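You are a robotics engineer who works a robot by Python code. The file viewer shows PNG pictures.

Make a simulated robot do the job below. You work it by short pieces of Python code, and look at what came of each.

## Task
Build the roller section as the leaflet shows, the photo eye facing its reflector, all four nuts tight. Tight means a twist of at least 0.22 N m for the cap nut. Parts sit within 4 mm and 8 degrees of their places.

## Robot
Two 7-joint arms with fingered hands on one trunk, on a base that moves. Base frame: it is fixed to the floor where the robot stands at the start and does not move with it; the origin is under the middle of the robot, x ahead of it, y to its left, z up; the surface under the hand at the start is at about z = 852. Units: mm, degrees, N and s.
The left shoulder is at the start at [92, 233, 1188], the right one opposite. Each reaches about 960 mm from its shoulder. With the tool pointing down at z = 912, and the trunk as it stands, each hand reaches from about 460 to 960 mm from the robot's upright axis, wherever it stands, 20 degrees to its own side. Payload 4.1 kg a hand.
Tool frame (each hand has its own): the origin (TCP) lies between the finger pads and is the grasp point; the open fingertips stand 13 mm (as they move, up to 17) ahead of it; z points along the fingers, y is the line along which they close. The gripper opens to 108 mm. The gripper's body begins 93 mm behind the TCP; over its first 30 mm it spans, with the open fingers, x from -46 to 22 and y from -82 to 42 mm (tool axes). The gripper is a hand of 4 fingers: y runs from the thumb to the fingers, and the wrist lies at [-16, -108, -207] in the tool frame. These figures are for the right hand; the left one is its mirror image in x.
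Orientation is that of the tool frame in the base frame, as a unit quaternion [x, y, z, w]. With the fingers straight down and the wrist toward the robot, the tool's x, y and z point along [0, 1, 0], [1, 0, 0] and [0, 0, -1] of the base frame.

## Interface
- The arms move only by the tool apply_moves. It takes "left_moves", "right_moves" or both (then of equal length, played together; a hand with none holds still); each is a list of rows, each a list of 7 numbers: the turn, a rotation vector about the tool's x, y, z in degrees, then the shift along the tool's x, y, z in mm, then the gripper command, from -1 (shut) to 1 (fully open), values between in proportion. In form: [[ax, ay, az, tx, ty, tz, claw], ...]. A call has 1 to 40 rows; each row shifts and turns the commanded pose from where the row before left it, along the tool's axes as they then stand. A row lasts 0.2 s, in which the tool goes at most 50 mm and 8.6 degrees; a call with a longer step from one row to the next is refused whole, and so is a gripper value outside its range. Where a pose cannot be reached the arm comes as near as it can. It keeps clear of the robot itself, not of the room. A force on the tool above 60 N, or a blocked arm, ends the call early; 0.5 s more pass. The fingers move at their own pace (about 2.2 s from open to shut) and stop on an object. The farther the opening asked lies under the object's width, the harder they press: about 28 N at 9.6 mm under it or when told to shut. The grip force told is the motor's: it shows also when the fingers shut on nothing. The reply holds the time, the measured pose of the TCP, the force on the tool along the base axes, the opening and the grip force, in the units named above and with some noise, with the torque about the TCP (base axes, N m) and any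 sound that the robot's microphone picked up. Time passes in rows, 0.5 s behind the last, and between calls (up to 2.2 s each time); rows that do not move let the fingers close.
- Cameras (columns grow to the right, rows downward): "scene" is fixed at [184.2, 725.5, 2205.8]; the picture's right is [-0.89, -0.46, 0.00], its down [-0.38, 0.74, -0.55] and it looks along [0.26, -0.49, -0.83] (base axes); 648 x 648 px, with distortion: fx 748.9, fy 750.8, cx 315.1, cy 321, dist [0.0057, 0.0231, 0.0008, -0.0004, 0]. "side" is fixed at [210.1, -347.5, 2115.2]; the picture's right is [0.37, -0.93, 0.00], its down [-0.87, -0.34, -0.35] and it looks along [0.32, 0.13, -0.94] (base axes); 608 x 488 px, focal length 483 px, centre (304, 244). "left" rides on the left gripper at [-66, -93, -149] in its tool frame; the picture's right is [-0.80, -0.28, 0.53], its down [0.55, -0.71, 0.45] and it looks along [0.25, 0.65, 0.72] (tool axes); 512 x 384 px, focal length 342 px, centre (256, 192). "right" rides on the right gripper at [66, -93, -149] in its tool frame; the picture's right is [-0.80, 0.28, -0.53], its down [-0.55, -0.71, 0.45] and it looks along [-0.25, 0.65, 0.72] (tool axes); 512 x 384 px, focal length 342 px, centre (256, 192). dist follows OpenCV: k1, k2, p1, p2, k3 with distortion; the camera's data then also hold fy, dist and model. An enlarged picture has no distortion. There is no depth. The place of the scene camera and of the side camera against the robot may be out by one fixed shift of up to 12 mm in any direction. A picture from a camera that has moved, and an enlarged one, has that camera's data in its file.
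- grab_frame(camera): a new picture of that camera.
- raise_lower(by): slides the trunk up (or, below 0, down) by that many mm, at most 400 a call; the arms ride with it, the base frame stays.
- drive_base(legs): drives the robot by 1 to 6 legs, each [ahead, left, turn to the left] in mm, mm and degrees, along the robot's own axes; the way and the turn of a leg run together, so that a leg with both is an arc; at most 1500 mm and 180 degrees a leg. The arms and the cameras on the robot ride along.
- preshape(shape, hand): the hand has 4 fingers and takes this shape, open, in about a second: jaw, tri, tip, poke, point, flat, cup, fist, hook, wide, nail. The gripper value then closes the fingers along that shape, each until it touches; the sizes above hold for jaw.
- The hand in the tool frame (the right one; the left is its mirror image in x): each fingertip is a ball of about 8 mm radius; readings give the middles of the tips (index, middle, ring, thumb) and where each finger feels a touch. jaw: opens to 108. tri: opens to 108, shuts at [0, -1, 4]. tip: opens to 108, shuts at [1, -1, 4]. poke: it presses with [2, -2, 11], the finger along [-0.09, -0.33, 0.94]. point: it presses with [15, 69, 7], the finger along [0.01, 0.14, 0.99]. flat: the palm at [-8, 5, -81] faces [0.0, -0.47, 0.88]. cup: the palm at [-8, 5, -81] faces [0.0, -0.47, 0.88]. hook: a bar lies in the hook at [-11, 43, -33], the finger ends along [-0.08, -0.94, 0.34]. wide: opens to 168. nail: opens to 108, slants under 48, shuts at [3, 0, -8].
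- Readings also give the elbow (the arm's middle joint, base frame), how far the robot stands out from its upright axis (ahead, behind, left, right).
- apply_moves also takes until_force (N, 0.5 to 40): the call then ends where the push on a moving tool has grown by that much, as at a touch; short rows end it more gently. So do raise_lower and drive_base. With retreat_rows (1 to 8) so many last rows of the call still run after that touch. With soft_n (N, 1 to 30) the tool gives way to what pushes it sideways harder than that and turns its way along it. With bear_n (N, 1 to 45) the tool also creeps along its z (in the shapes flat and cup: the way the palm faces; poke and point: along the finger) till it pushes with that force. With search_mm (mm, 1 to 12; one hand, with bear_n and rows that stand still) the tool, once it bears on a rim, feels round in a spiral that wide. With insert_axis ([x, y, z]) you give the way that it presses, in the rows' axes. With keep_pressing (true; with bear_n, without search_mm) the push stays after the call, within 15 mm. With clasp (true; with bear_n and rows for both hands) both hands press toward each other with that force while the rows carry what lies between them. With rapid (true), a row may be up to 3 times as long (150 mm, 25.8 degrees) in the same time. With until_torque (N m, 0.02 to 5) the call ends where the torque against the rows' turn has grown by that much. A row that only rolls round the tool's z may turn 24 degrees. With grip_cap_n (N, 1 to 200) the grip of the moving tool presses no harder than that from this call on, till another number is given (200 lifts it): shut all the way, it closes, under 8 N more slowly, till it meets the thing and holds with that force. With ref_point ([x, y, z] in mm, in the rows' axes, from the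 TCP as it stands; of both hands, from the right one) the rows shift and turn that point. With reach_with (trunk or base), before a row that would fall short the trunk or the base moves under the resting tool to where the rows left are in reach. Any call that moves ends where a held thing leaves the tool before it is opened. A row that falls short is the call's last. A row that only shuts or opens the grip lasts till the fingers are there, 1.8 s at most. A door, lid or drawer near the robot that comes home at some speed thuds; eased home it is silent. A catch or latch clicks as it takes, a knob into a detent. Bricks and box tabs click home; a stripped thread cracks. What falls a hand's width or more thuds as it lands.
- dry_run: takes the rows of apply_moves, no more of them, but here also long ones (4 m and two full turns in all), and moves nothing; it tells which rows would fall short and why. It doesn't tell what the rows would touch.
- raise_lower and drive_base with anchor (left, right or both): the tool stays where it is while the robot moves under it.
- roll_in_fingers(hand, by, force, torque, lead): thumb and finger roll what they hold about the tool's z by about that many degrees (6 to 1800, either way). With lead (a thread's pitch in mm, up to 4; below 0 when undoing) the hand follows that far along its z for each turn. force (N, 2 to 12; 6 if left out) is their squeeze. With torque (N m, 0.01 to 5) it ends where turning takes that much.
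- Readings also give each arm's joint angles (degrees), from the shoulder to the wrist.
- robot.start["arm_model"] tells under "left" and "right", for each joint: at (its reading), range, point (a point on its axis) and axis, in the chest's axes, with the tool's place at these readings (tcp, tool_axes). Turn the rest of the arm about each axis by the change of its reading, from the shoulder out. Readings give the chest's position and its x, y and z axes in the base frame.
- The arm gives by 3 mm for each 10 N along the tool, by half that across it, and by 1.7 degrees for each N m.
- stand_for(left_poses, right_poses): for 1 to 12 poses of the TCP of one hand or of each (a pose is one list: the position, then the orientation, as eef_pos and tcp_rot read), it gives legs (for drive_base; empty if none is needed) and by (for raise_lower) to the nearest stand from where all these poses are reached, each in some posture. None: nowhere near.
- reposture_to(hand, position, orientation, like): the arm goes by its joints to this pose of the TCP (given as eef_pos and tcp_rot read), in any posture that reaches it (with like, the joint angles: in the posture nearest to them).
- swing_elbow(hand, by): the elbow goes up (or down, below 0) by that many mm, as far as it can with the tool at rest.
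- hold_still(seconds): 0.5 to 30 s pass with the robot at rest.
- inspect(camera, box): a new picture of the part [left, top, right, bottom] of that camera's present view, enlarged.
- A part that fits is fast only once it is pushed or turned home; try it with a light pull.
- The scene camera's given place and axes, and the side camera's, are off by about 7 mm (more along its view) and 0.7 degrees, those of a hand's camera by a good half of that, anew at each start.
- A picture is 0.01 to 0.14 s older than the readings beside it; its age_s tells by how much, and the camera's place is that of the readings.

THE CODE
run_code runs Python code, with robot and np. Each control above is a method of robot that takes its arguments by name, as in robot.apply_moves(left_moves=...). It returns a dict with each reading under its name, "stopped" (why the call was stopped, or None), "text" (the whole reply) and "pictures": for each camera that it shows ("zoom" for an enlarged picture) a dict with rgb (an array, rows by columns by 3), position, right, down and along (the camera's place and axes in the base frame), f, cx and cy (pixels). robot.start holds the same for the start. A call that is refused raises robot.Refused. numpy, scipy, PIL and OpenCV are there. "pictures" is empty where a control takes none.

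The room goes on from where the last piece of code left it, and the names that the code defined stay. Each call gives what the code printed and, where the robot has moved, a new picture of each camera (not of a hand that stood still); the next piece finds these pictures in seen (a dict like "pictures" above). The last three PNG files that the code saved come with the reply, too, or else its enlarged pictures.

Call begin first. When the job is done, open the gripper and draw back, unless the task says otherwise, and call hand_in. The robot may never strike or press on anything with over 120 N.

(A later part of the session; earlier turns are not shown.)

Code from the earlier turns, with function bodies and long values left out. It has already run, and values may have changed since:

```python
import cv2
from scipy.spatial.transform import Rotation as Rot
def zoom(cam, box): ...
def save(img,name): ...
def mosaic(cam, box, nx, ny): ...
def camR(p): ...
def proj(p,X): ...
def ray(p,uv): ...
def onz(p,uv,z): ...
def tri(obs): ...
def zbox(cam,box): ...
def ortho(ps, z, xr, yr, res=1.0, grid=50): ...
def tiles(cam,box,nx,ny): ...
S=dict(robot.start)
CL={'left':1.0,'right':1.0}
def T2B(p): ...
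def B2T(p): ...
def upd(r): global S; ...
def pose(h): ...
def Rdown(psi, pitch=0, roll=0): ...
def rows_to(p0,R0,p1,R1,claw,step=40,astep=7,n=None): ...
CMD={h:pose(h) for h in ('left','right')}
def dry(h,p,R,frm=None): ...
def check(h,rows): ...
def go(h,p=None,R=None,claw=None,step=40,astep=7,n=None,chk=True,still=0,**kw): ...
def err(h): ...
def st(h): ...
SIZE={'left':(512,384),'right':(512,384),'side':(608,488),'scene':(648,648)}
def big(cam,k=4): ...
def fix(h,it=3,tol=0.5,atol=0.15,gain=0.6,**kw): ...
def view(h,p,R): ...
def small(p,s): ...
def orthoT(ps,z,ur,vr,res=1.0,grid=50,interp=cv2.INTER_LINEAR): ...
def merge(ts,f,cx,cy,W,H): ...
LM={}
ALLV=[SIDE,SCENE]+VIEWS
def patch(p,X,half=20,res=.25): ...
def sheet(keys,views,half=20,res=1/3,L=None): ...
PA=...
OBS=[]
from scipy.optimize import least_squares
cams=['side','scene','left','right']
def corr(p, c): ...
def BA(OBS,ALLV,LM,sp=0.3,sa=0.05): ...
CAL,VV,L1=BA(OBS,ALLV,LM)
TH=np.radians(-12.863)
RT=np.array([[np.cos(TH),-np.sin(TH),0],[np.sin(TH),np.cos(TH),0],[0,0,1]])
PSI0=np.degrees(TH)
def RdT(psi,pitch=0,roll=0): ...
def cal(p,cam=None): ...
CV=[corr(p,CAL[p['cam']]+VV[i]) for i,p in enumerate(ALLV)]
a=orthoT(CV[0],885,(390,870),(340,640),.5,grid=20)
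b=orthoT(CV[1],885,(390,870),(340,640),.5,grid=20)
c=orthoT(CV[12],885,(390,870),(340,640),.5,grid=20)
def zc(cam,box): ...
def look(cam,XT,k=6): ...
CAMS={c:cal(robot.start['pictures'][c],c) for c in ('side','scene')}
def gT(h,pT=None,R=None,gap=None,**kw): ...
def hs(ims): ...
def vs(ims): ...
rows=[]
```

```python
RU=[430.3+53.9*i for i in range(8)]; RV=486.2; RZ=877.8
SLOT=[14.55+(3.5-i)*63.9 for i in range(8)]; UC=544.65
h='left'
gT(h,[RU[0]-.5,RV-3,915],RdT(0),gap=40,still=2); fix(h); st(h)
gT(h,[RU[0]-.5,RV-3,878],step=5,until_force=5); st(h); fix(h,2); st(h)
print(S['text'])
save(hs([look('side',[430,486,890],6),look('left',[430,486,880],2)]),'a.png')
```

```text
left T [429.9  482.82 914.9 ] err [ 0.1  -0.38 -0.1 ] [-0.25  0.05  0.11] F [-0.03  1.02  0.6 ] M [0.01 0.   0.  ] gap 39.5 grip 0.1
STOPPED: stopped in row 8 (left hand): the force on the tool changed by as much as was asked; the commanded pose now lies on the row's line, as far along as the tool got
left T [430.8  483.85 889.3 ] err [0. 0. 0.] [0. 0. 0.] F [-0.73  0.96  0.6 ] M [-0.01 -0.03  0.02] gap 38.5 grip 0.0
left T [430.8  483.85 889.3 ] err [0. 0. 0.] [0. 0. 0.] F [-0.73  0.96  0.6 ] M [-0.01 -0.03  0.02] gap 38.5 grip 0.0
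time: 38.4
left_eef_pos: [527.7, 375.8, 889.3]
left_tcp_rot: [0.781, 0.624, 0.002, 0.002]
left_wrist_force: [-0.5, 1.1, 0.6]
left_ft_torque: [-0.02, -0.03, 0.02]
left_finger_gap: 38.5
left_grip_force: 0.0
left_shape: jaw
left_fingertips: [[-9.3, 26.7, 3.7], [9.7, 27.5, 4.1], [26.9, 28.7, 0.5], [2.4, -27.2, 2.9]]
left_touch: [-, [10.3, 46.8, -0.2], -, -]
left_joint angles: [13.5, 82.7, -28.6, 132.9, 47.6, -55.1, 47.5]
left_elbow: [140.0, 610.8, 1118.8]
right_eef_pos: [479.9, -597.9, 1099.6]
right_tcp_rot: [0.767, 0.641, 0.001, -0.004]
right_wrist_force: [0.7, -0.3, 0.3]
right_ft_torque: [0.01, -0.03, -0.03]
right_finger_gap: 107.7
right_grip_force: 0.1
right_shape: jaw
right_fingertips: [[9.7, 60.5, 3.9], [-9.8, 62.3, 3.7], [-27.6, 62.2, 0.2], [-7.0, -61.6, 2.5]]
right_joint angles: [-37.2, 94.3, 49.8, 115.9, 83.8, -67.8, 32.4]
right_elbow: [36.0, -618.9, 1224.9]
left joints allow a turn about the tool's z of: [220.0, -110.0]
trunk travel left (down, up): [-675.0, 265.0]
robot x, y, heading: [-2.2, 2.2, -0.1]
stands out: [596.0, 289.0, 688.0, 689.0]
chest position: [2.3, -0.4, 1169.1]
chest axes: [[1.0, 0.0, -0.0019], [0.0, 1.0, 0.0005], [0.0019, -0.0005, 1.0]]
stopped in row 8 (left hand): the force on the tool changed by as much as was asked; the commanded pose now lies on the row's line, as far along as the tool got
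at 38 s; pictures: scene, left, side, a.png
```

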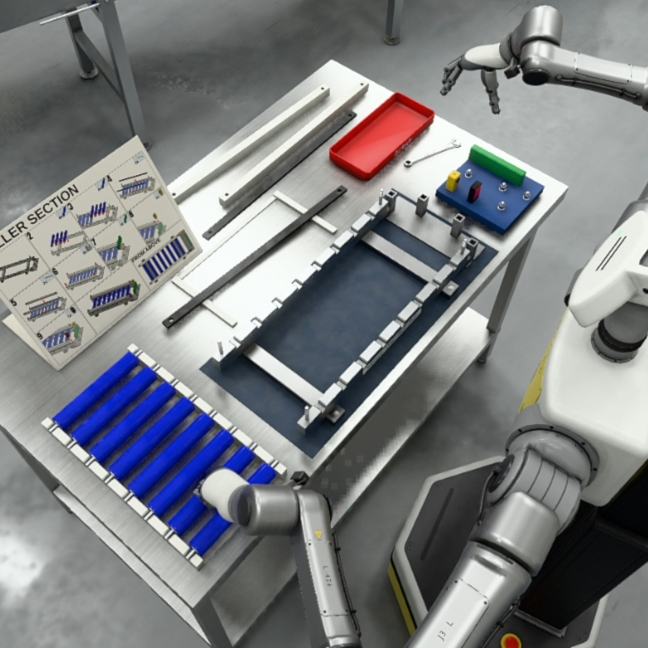

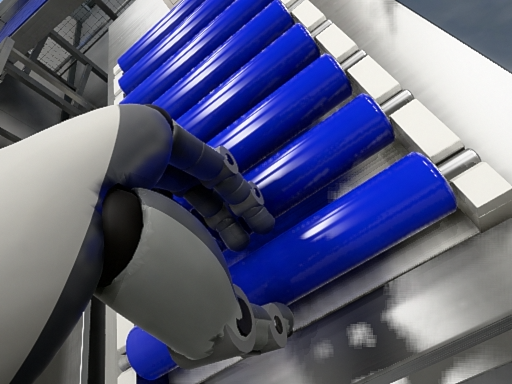

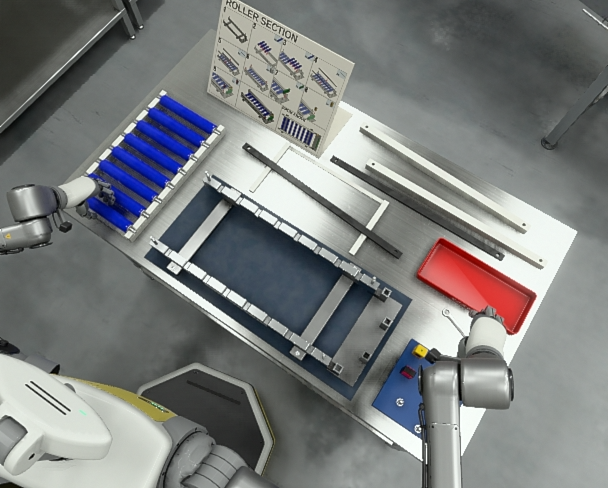

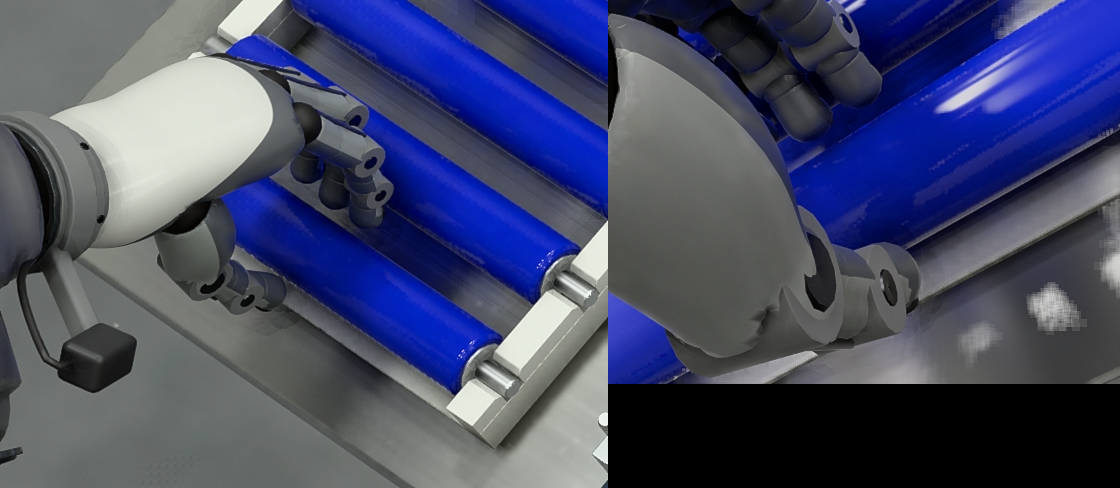

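```python
gT(h,[430,483,1000],RdT(0),still=2)
gT(h,[560,350,1080],RdT(0,0,-35),still=4); st(h); print(S['left_fingertips'])
def toolview(p,h,x=0,yr=(-110,90),zr=(-130,30),res=.25):
    # picture in the tool's y-z plane at the given x: right=+y, down=+z
    P,R=pose(h); ys=np.arange(yr[0],yr[1],res); zs=np.arange(zr[0],zr[1],res)
    Y,Z=np.meshgrid(ys,zs); X=np.stack([np.full_like(Y,x),Y,Z],-1)@R.T+P
    uv=proj(p,X).astype(np.float32); out=cv2.remap(p['rgb'],uv[...,0]-.5,uv[...,1]-.5,cv2.INTER_CUBIC)
    out=(255*(out/255.)**.7).astype(np.uint8); o2=out.copy()
    for y in range(yr[0],yr[1],10):
        c=int((y-yr[0])/res); cv2.line(o2,(c,0),(c,out.shape[0]),(255,128,0),1)
    for z in range(zr[0],zr[1],10):
        r=int((z-zr[0])/res); cv2.line(o2,(0,r),(out.shape[1],r),(255,128,0),1)
    out=cv2.addWeighted(out,.7,o2,.3,0)
    for y in range(yr[0],yr[1],20): cv2.putText(out,str(y),(int((y-yr[0])/res)+1,10),0,.4,(255,0,0),1)
    for z in range(zr[0],zr[1],20): cv2.putText(out,str(z),(1,int((z-zr[0])/res)-1),0,.4,(255,0,0),1)
    return out
P,R=pose(h); print('cam dir in tool',R.T@(CAMS['side']['position']-P),R.T@(CAMS['scene']['position']-P))
p=look('side',B2T(P+R@[0,-10,-40]),5)
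save(hs([p,toolview(p,h,0)]),'a.png')
```

```text
left T [ 558.07  349.61 1080.9 ] err [-1.93 -0.39  0.9 ] [ 0.17  0.47 -0.3 ] F [-0.89 -0.61  0.2 ] M [ 0.02  0.   -0.03] gap 39.6 grip 0.1
[[-9.3, 26.7, 3.7], [9.0, 27.9, 3.7], [26.9, 28.7, 0.5], [2.4, -27.2, 2.9]]
cam dir in tool [-1111.31  -281.73  -472.07] [ -314.92  -558.77 -1146.18]
at 42 s; pictures: scene, left, side, a.png
```

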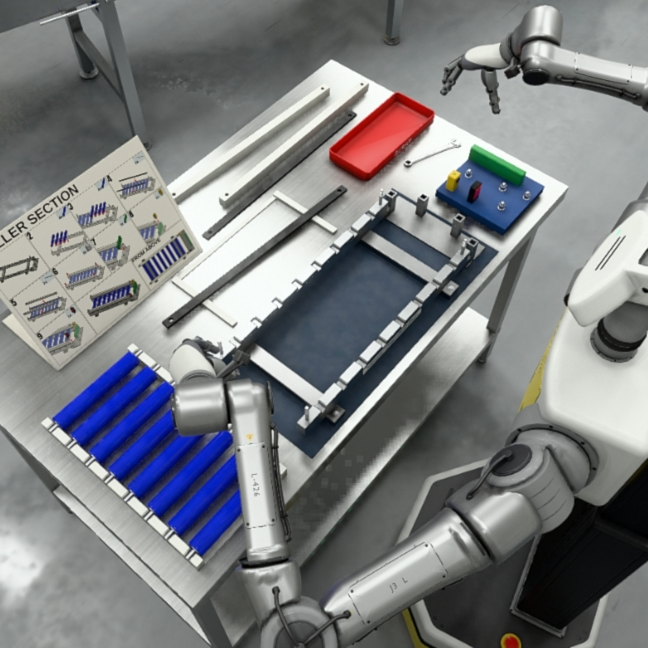

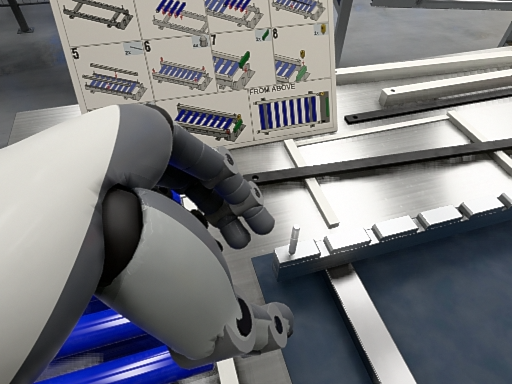

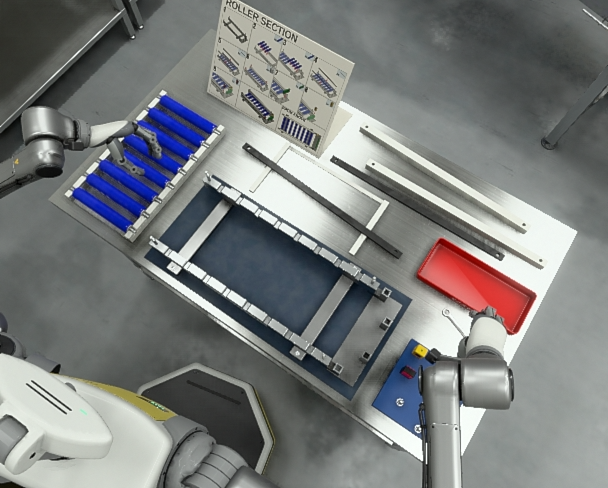

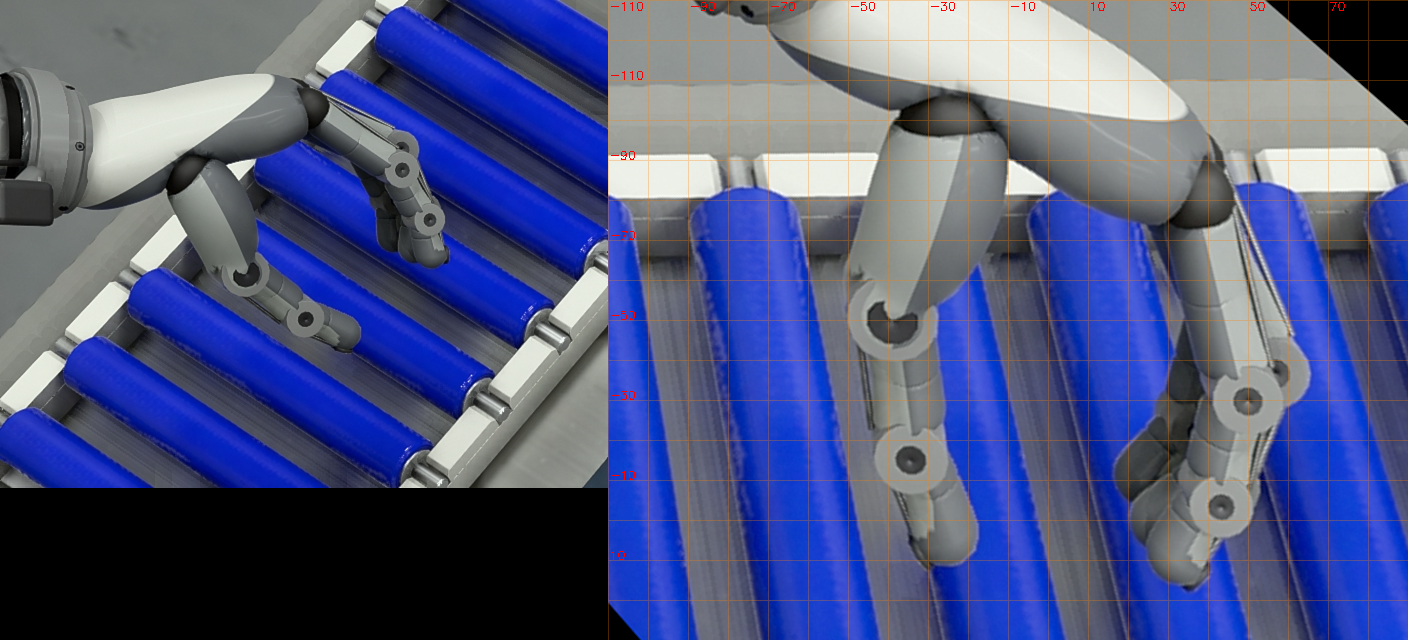

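```python
def gP(h,ptool,XT,R=None,**kw):
    R_=CMD[h][1] if R is None else R
    return gT(h,np.asarray(XT,float)-B2T(R_@np.asarray(ptool,float)),R_,**kw)
def touch(h): return S.get(h+'_touch')
def upd(r):
    global S
    S={k:v for k,v in r.items()}
    return r
PR=np.array([3,0,1.])
RP=RdT(0,8)
gP(h,PR,[RU[7],RV,1000],RP,gap=40); gP(h,PR,[RU[7],RV,915],still=2); fix(h); st(h)
r=gP(h,PR,[RU[7],RV,RZ],step=5,until_force=4); st(h); print(touch(h))
if not r['stopped']: fix(h,2); st(h); print(touch(h),S['left_fingertips'])
save(hs([look('side',[RU[7],486,890],6),look('left',[RU[7],486,880],2)]),'a.png')
```

```text
Traceback (most recent call last):
  File "code17", line 4, in gP
    return gT(h,np.asarray(XT,float)-B2T(R_@np.asarray(ptool,float)),R_,**kw)
  File "code14", line 11, in gT
    return go(h,None if pT is None else T2B(pT),R,None if gap is None else gap/54-1,**kw)
  File "code7", line 14, in go
    if chk: check(h,rows[i:i+40])
            ~~~~~^^^^^^^^^^^^^^^^
  File "code7", line 5, in check
    raise RuntimeError('dry run: '+r['text'])
RuntimeError: dry run: left hand would fall short: row 8 (row 8: the arm is stretched; short by 8.0 mm and 1.0 degrees; no clear posture reaches the last pose from here; it does with the base 100.0 mm ahead and 0.0 to the left; it does with the tool turned by [16.0, -25.0, -3.0] degrees about the base axes; with reach_with the robot looks for a place from which the rows are in reach)
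left fingertips at the last pose, as now bent (base frame): [[918.0, 275.0, 992.0], [923.0, 293.0, 992.0], [928.0, 310.0, 996.0], [867.0, 298.0, 1001.0]]
at 42 s; pictures: scene, side
```

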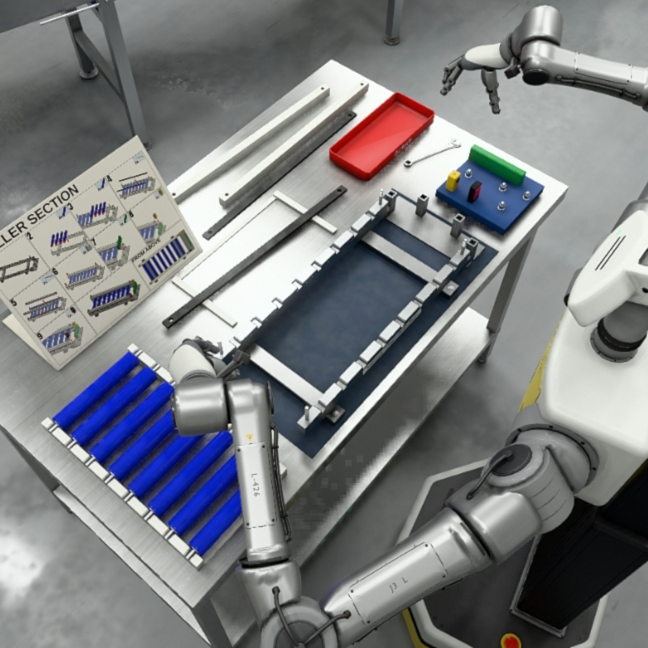

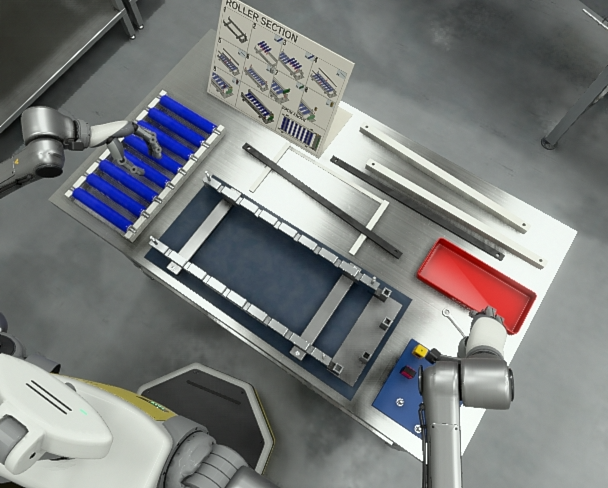

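```python
def sync():
    for k in ('left','right'): CMD[k]=pose(k)
r=upd(robot.drive_base(legs=[[0,0,-12.8]])); sync(); print(r['stopped'],S['robot x, y, heading'],S['chest position'],S['chest axes'],S['stands out'])
gT(h,[600,250,1060],RdT(-25),gap=40,still=4); st(h)
def lmcheck(h,keys,k=6,half=10):
    ims=[]
    for key in keys:
        p=look(h,B2T(L1[key]),k); im=patch(p,L1[key],half,.1); c=im.shape[0]//2
        for j in range(-4,5): 
            cv2.drawMarker(im,(c+10*j,c),(255,0,0),cv2.MARKER_CROSS,3 if j else 9,1); cv2.drawMarker(im,(c,c+10*j),(255,0,0),cv2.MARKER_CROSS,3,1)
        cv2.putText(im,key,(2,12),0,.45,(255,128,0),1); ims.append(im)
    return hs(ims)
save(lmcheck(h,['sFL','A1','B1','C1','D1','mFL']),'a.png')
```

```text
None [-2.8, -1.7, -13.2] [3.1, -0.5, 1169.2] [[0.9737, -0.228, -0.003], [0.228, 0.9737, 0.0001], [0.0029, -0.0008, 1.0]] [698.0, 289.0, 640.0, 689.0]
left T [ 600.5   250.06 1060.8 ] err [0.5  0.06 0.8 ] [0.02 0.16 0.33] F [ 0.31 -0.44  0.7 ] M [-0.01 -0.02  0.  ] gap 39.6 grip 0.0
at 45 s; pictures: scene, right, left, side, a.png
```

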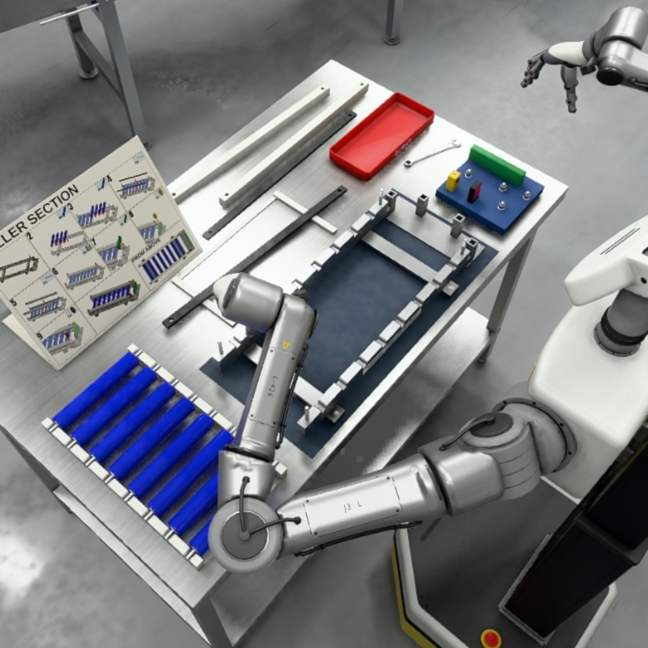

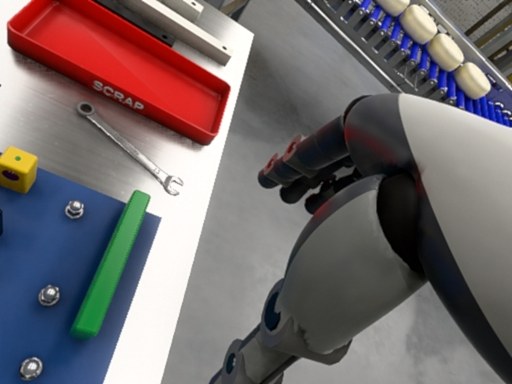

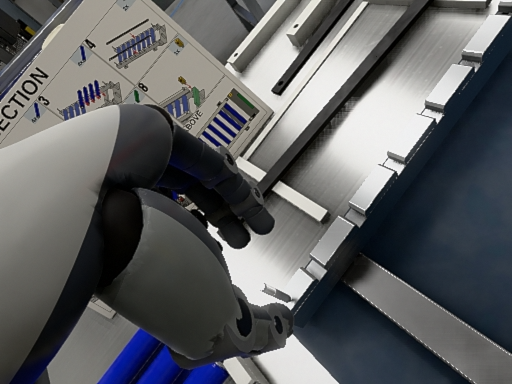

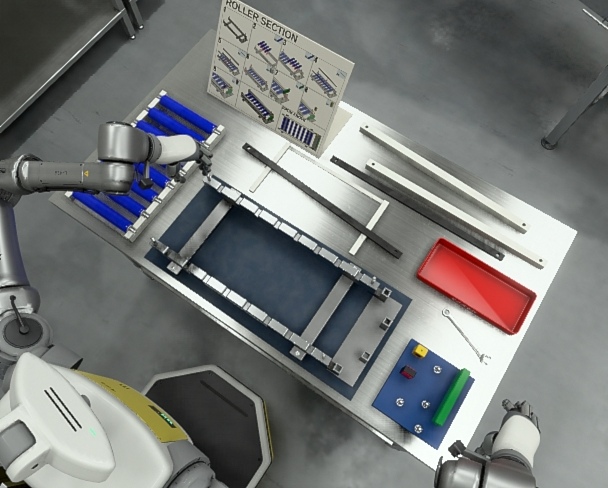

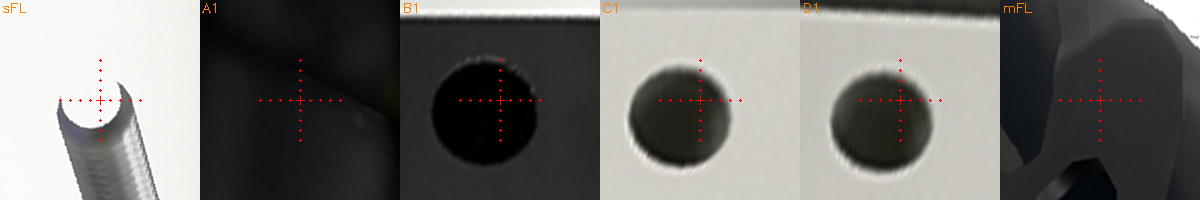

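```python
gP(h,PR,[RU[7],RV,990],RP,gap=40); gP(h,PR,[RU[7],RV,915],still=2); fix(h); st(h)
r=gP(h,PR,[RU[7],RV,RZ],step=5,until_force=4); st(h); print(touch(h))
if not r['stopped']: fix(h,2); st(h); print(touch(h),S['left_fingertips'],S['left_joint angles'])
save(hs([look('side',[RU[7],486,890],6),look('left',[RU[7],486,880],2)]),'a.png')
```

```text
left T [806.69 482.7  916.5 ] err [-1.05 -0.5   0.51] [ 0.2  -0.39 -0.08] F [0.58 0.13 0.1 ] M [-0.04  0.02  0.01] gap 39.6 grip 0.0
left T [807.51 481.76 878.7 ] err [-0.22 -1.44 -0.09] [ 0.11 -0.32 -0.  ] F [ 0.57  0.64 -0.7 ] M [-0.    0.01  0.02] gap 39.5 grip 0.0
[None, None, None, [-1.0, -36.8, 6.4]]
left T [808.46 483.   878.6 ] err [ 0.72 -0.2  -0.19] [-0.18  0.06 -0.15] F [0.42 0.4  0.1 ] M [-0.02  0.02  0.04] gap 40.6 grip 0.0
[None, None, None, [-1.1, -36.9, 6.0]] [[-9.3, 26.7, 3.7], [9.4, 27.3, 3.9], [26.9, 28.7, 0.5], [2.4, -27.2, 2.9]] [59.0, 51.7, -45.5, 55.3, 66.4, -63.1, 11.7]
at 54 s; pictures: scene, left, side, a.png
```

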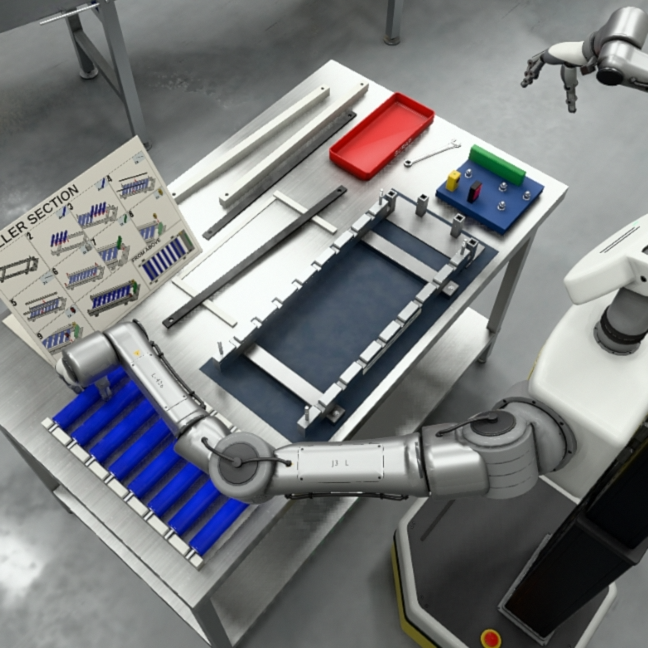

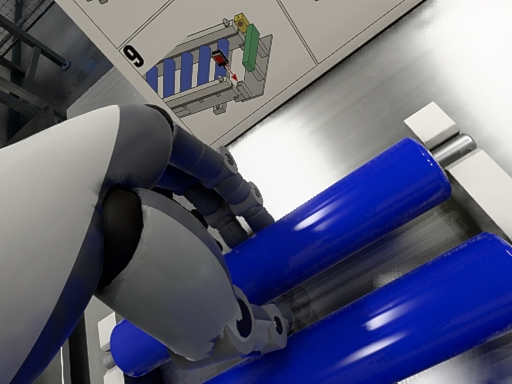

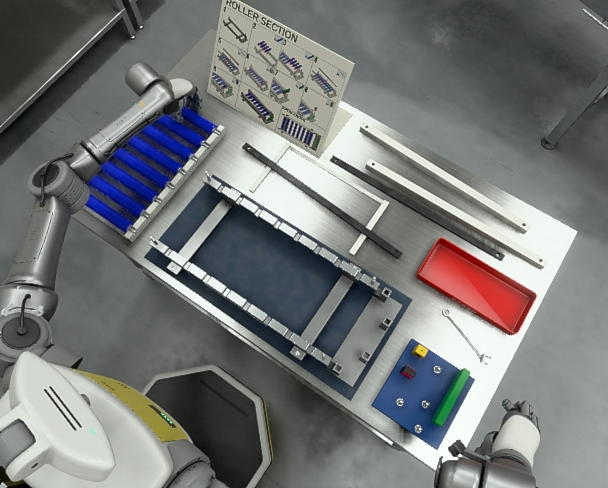

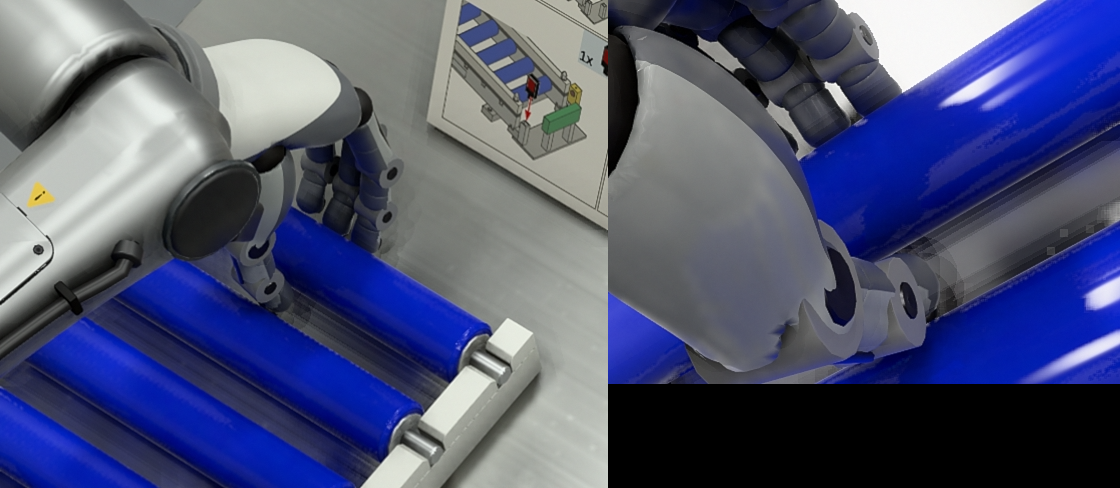

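```python
def grip(h,gap,cap=None,n=1,**kw):
    CL[h]=float(np.clip(gap/54-1,-1,1))
    if cap: kw['grip_cap_n']=cap
    r=upd(robot.apply_moves(**{h+'_moves':[[0,0,0,0,0,0,CL[h]]]*n},**kw))
    if r['stopped']: print('STOPPED',r['stopped'])
    return r
def rel(h,d,**kw):
    return go(h,CMD[h][0]+T2B(d),**kw)
grip(h,20,cap=20,n=3); st(h); print(touch(h),S['left_fingertips'])
rel(h,[0,0,15],step=3,still=2); st(h); print(touch(h),S['left_fingertips'])
rel(h,[0,0,45],step=10,still=4); st(h); print(touch(h),S['left_fingertips'],S.get('left_mean force'))
save(hs([look('side',[RU[7],486,940],5),look('left',[RU[7],380,940],4),look('left',[RU[7],600,940],4)]),'a.png')
```

```text
left T [808.68 482.95 878.7 ] err [ 0.94 -0.25 -0.09] [-0.19  0.06 -0.23] F [1.21 0.99 0.7 ] M [-0.02 -0.   -0.07] gap 28.5 grip 20.2
[[-7.7, 18.5, 4.0], [9.3, 17.2, 3.6], [27.3, 17.7, 1.8], [0.9, -17.0, 2.5]] [[-7.8, 21.2, 4.3], [9.7, 23.3, 4.3], [27.2, 23.5, 0.0], [0.6, -22.9, 2.3]]
left T [808.   484.13 894.1 ] err [0.26 0.93 0.31] [-0.18  0.06 -0.15] F [-0.01 -0.41 -2.3 ] M [-0.01  0.02  0.01] gap 28.6 grip 19.8
[[-8.7, 17.6, 4.2], [9.5, 16.9, 3.8], [26.5, 17.1, 2.7], [0.1, -16.9, 3.0]] [[-7.2, 23.0, 3.8], [9.7, 23.3, 4.3], [26.7, 22.5, 1.5], [0.6, -22.9, 2.3]]
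left T [805.96 484.07 941.2 ] err [-1.78  0.87  2.41] [-0.18  0.06 -0.15] F [ 0.13  0.34 -2.8 ] M [-0.02  0.02  0.01] gap 28.8 grip 20.4
[[-9.1, 18.2, 3.0], [10.0, 17.1, 4.1], [27.6, 17.1, 1.9], [1.4, -16.9, 3.4]] [[-9.1, 21.9, 4.5], [9.7, 23.3, 4.3], [27.4, 22.9, 1.7], [0.6, -22.9, 2.3]] [-0.1, 0.29, -1.62]
at 60 s; pictures: scene, left, side, a.png
```

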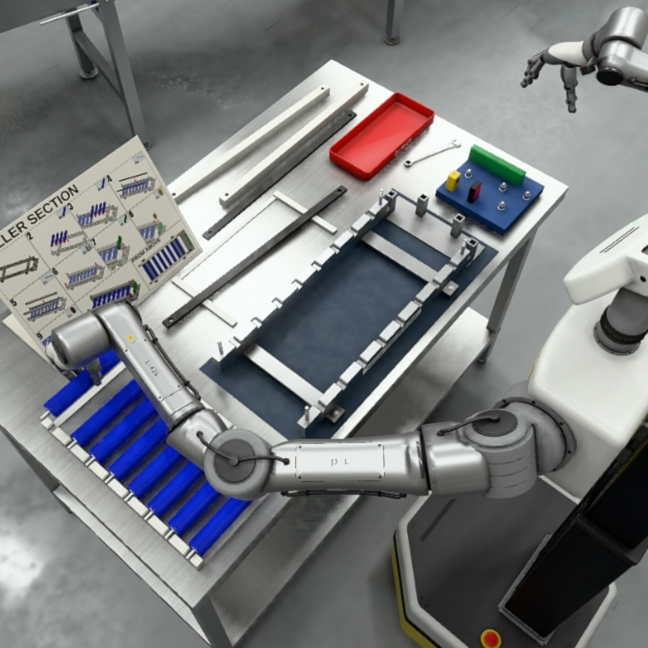

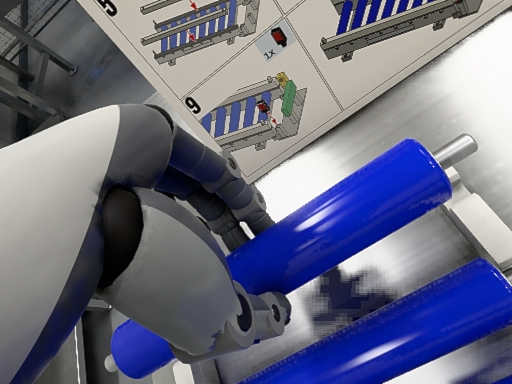

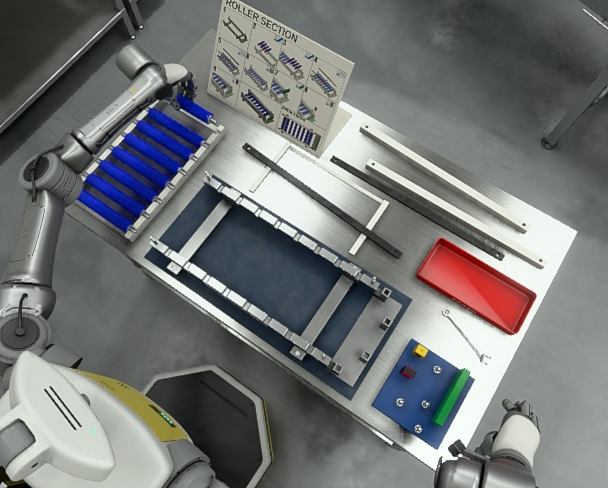

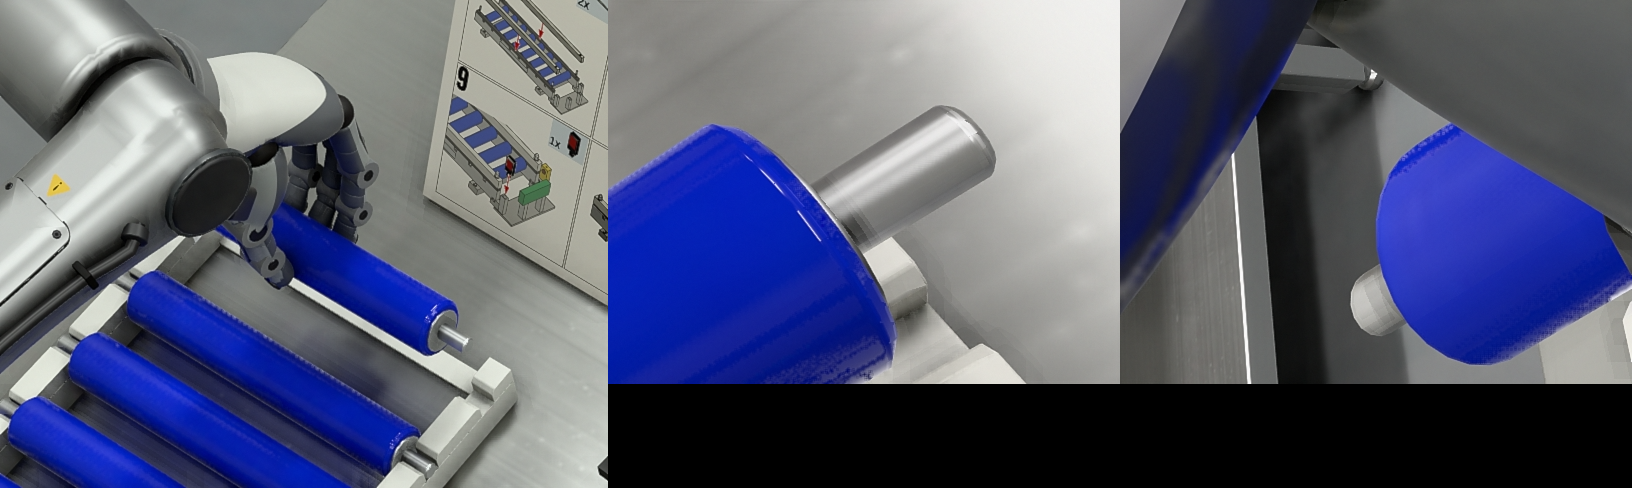

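```python
RQ=RdT(-90,8)
gP(h,PR,[RU[7]-40,RV,1020],step=25)
gP(h,PR,[UC,SLOT[0],1020],RQ,step=30,astep=6)
gP(h,PR,[UC,SLOT[0],942],step=20,still=2); fix(h); st(h); print(S['left_joint angles'])
def circ(C,a,r,n=36):
    a=a/np.linalg.norm(a); e1=np.cross(a,[0.3,0.2,1]); e1/=np.linalg.norm(e1); e2=np.cross(a,e1); t=np.linspace(0,2*np.pi,n+1)
    return C+r*(np.outer(np.cos(t),e1)+np.outer(np.sin(t),e2))
def drawl(im,p,X,col=(255,0,0)):
    uv=proj(p,X)-.5
    if np.abs(uv).max()<2e4: cv2.polylines(im,[np.round(uv*16).astype(np.int32)],False,col,1,cv2.LINE_AA,4)
def draw_roller(p,C,a,col=(255,0,0),im=None):
    im=p['rgb'].copy() if im is None else im
    for s,r in ((-119.2,5),(-101,5),(-100,16.7),(100,16.7),(101,5),(119.2,5)): drawl(im,p,circ(C+s*a,a,r),col)
    return im
def rollerlook(h,cams=('side','scene','left')):
    P,R=pose(h); C=P+R@PR; a=R[:,0]; rows=[]
    for s in (-1,1):
        row=[]
        for c in cams:
            p=look(c,B2T(C+s*108*a),(12 if c!='left' else 4)); im=draw_roller(p,C,a)
            row.append(cv2.resize(im,None,fx=384/im.shape[0],fy=384/im.shape[0],interpolation=cv2.INTER_AREA))
        rows.append(hs(row))
    return vs(rows)
save(rollerlook(h),'a.png')
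```

```text
left T [540.93 238.71 944.1 ] err [-0.72  0.65  1.11] [-0.03 -0.03  0.08] F [ 0.88  0.2  -1.6 ] M [ 0.02 -0.04 -0.01] gap 28.6 grip 20.5
[47.8, 65.5, -35.4, 119.9, 99.6, -80.1, -30.7]
at 70 s; pictures: scene, left, side, a.png
```

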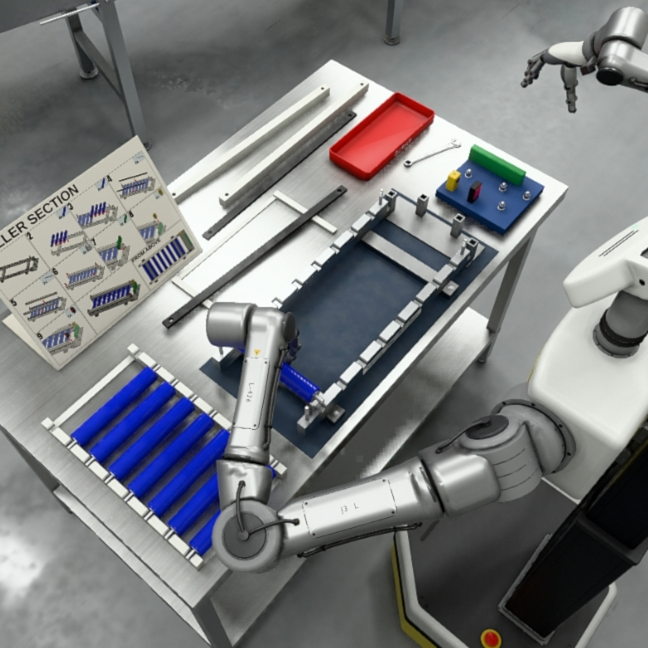

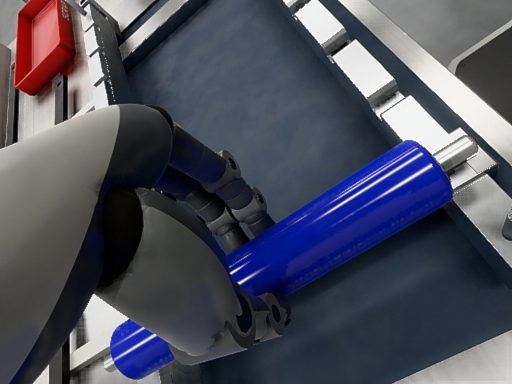

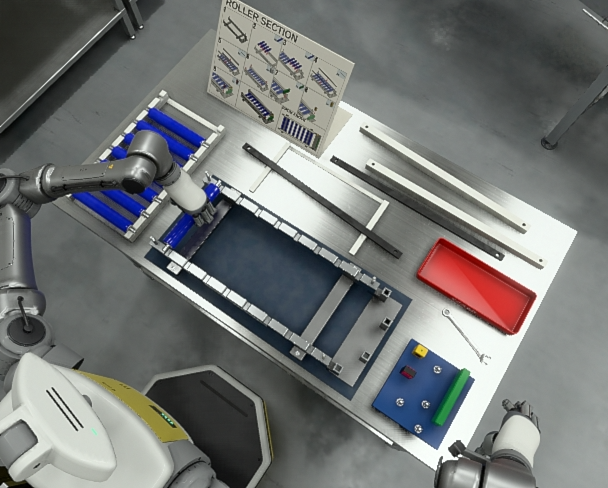

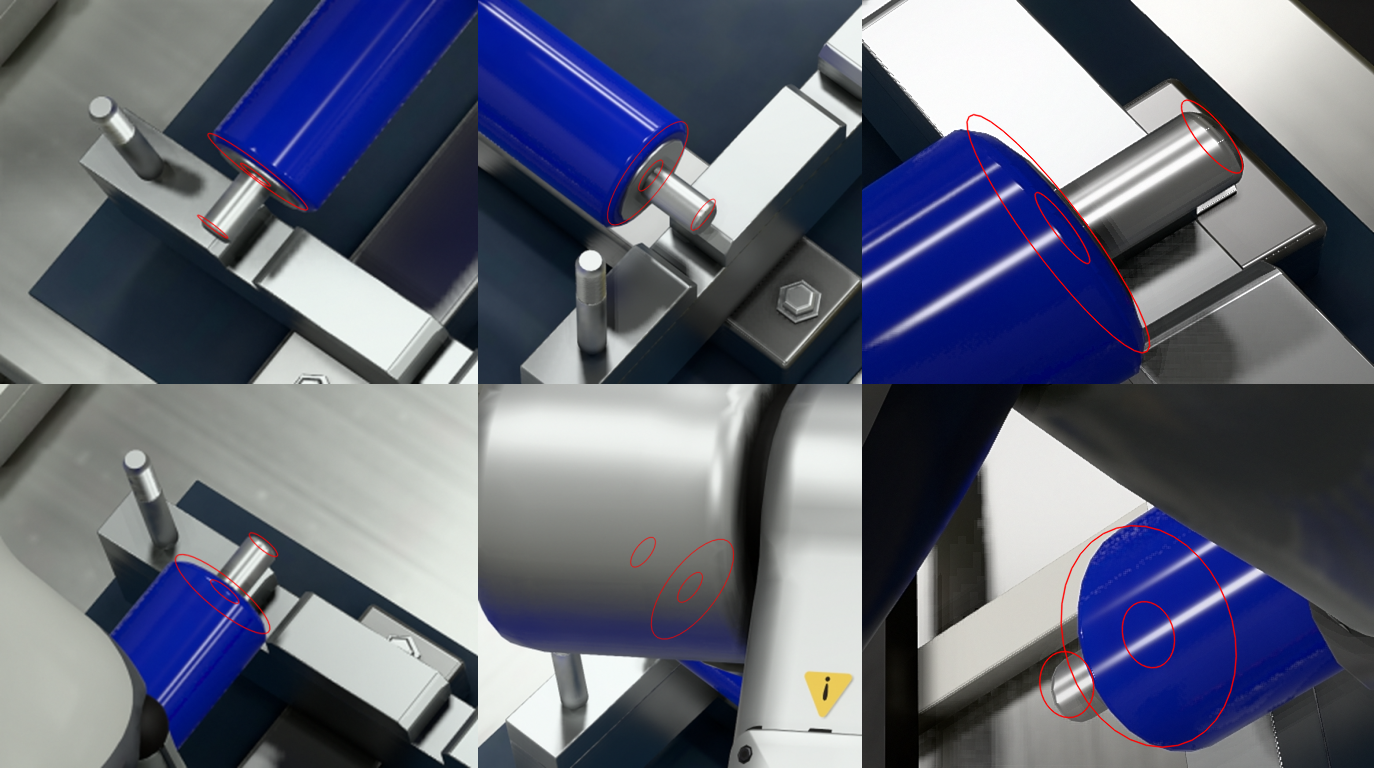

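```python
PR=np.array([2.5,-0.5,1.5])
def rc(h,pt=None):
    P,R=pose(h); return B2T(P+R@(PR if pt is None else pt))
gP(h,PR,[UC,SLOT[0],938],step=5); fix(h,2); print(rc(h))
r=gP(h,PR,[UC,SLOT[0],903],step=2.5,until_force=4); st(h); print(rc(h),touch(h))
save(rollerlook(h),'a.png')
```

```text
[546.01 237.53 937.58]
STOPPED: stopped in row 12 (left hand): the force on the tool changed by as much as was asked; the commanded pose now lies on the row's line, as far along as the tool got
left T [544.   236.95 914.3 ] err [0. 0. 0.] [0. 0. 0.] F [ 0.13  0.34 -0.2 ] M [0.   0.03 0.02] gap 28.6 grip 20.3
[546.5  237.64 912.88] [[-9.1, 17.4, 4.3], [10.2, 17.1, 4.2], [26.6, 17.2, 1.1], [1.5, -17.8, 3.3]]
at 75 s; pictures: scene, left, side, a.png
```

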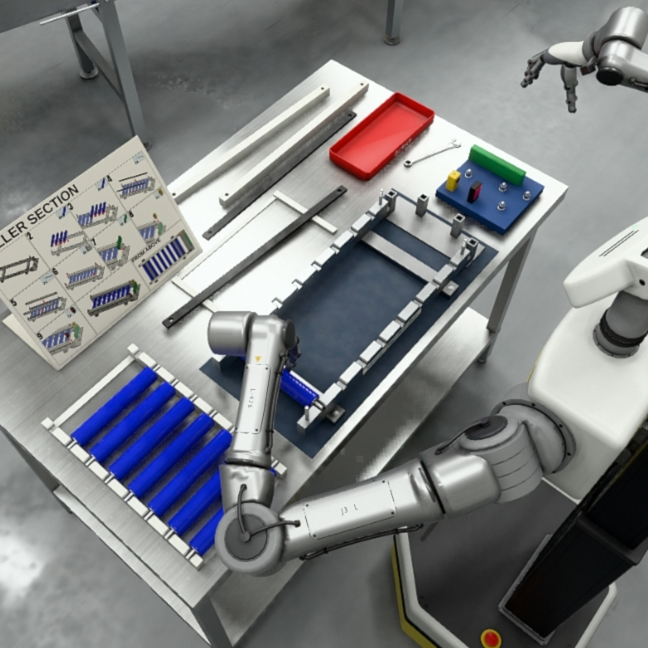

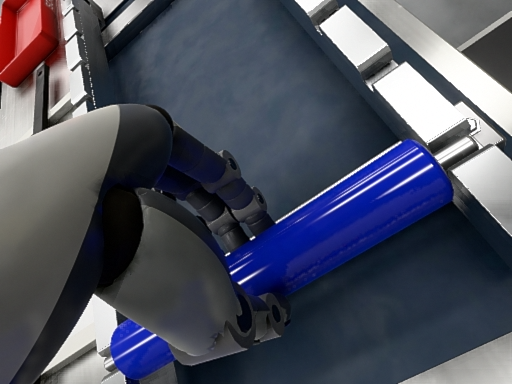

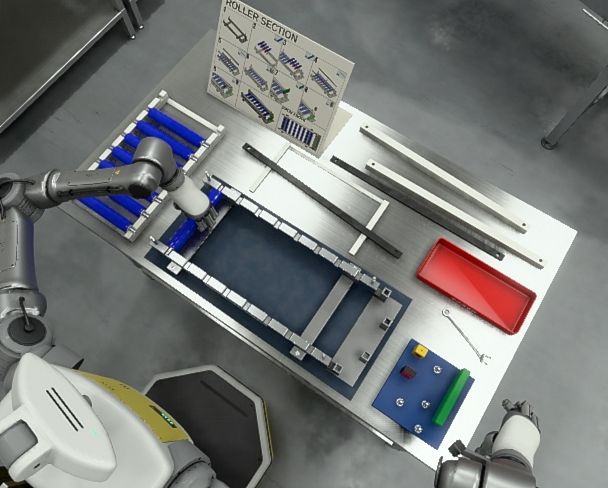

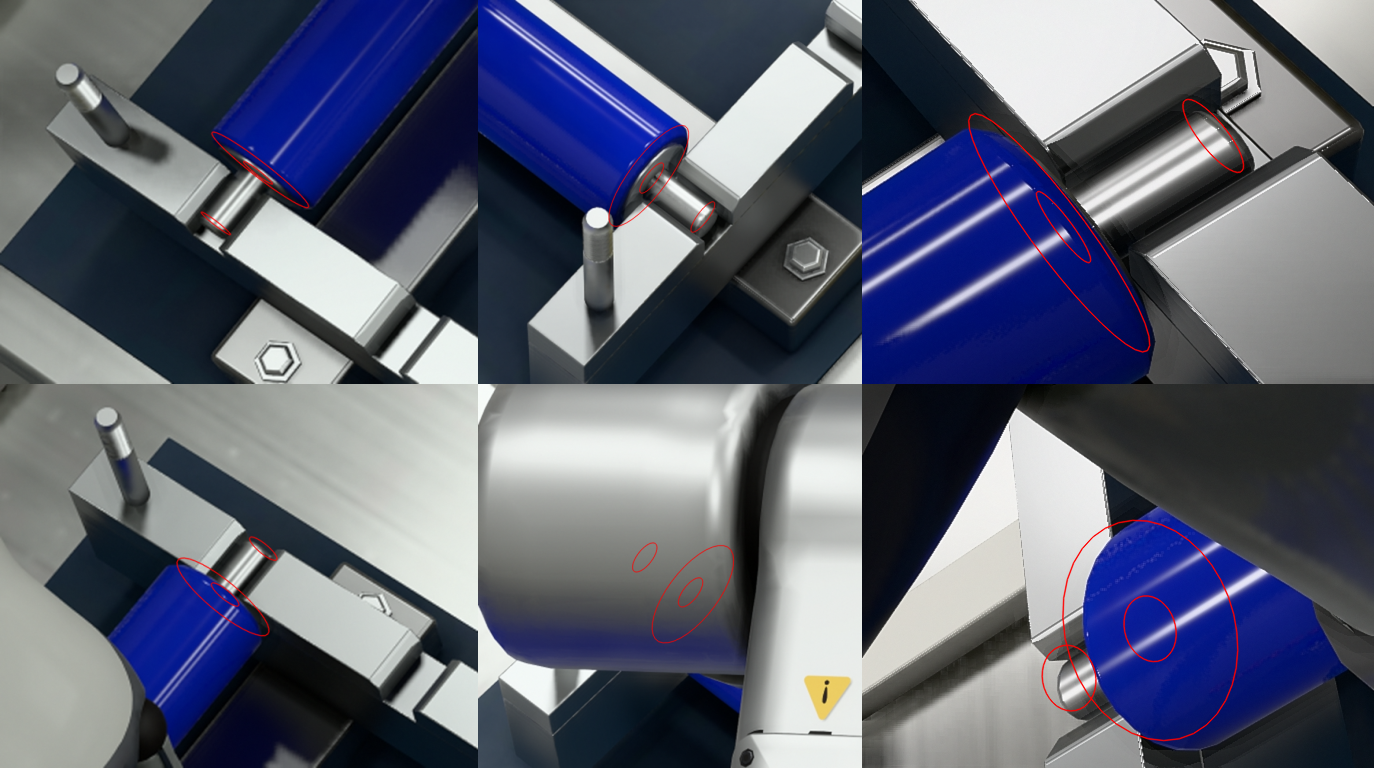

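```python
grip(h,41,n=2); st(h); print(touch(h),[l for l in S['text'].split('\n') if 'sound' in l or 'heard' in l])
r=rel(h,[0,0,35],step=8); r=rel(h,[0,0,60],step=30); st(h)
gP(h,PR,[RU[6],RV,990],RP,gap=39)
def seatlook(i,z=910.5):
    rows=[]; C=T2B([UC,SLOT[i],z]); a=RT[:,0]
    for c in ('side','scene'):
        for s in (-1,1):
            p=look(c,B2T(C+s*108*a),14); im=draw_roller(p,C,a)
            rows.append(cv2.resize(im,None,fx=384/im.shape[0],fy=384/im.shape[0],interpolation=cv2.INTER_AREA))
    return hs(rows)
save(seatlook(0),'a.png')
```

```text
left T [543.98 237.05 914.3 ] err [-0.02  0.1   0.  ] [0. 0. 0.] F [ 0.63 -0.06 -0.4 ] M [-0.01 -0.    0.  ] gap 40.8 grip 0.0
None []
left T [ 544.59  236.16 1008.4 ] err [ 0.59 -0.79 -0.9 ] [ 0.01 -0.11 -0.01] F [-0.99  0.29 -0.2 ] M [-0.01  0.01 -0.03] gap 40.9 grip 0.1
at 82 s; pictures: scene, left, side, a.png
```

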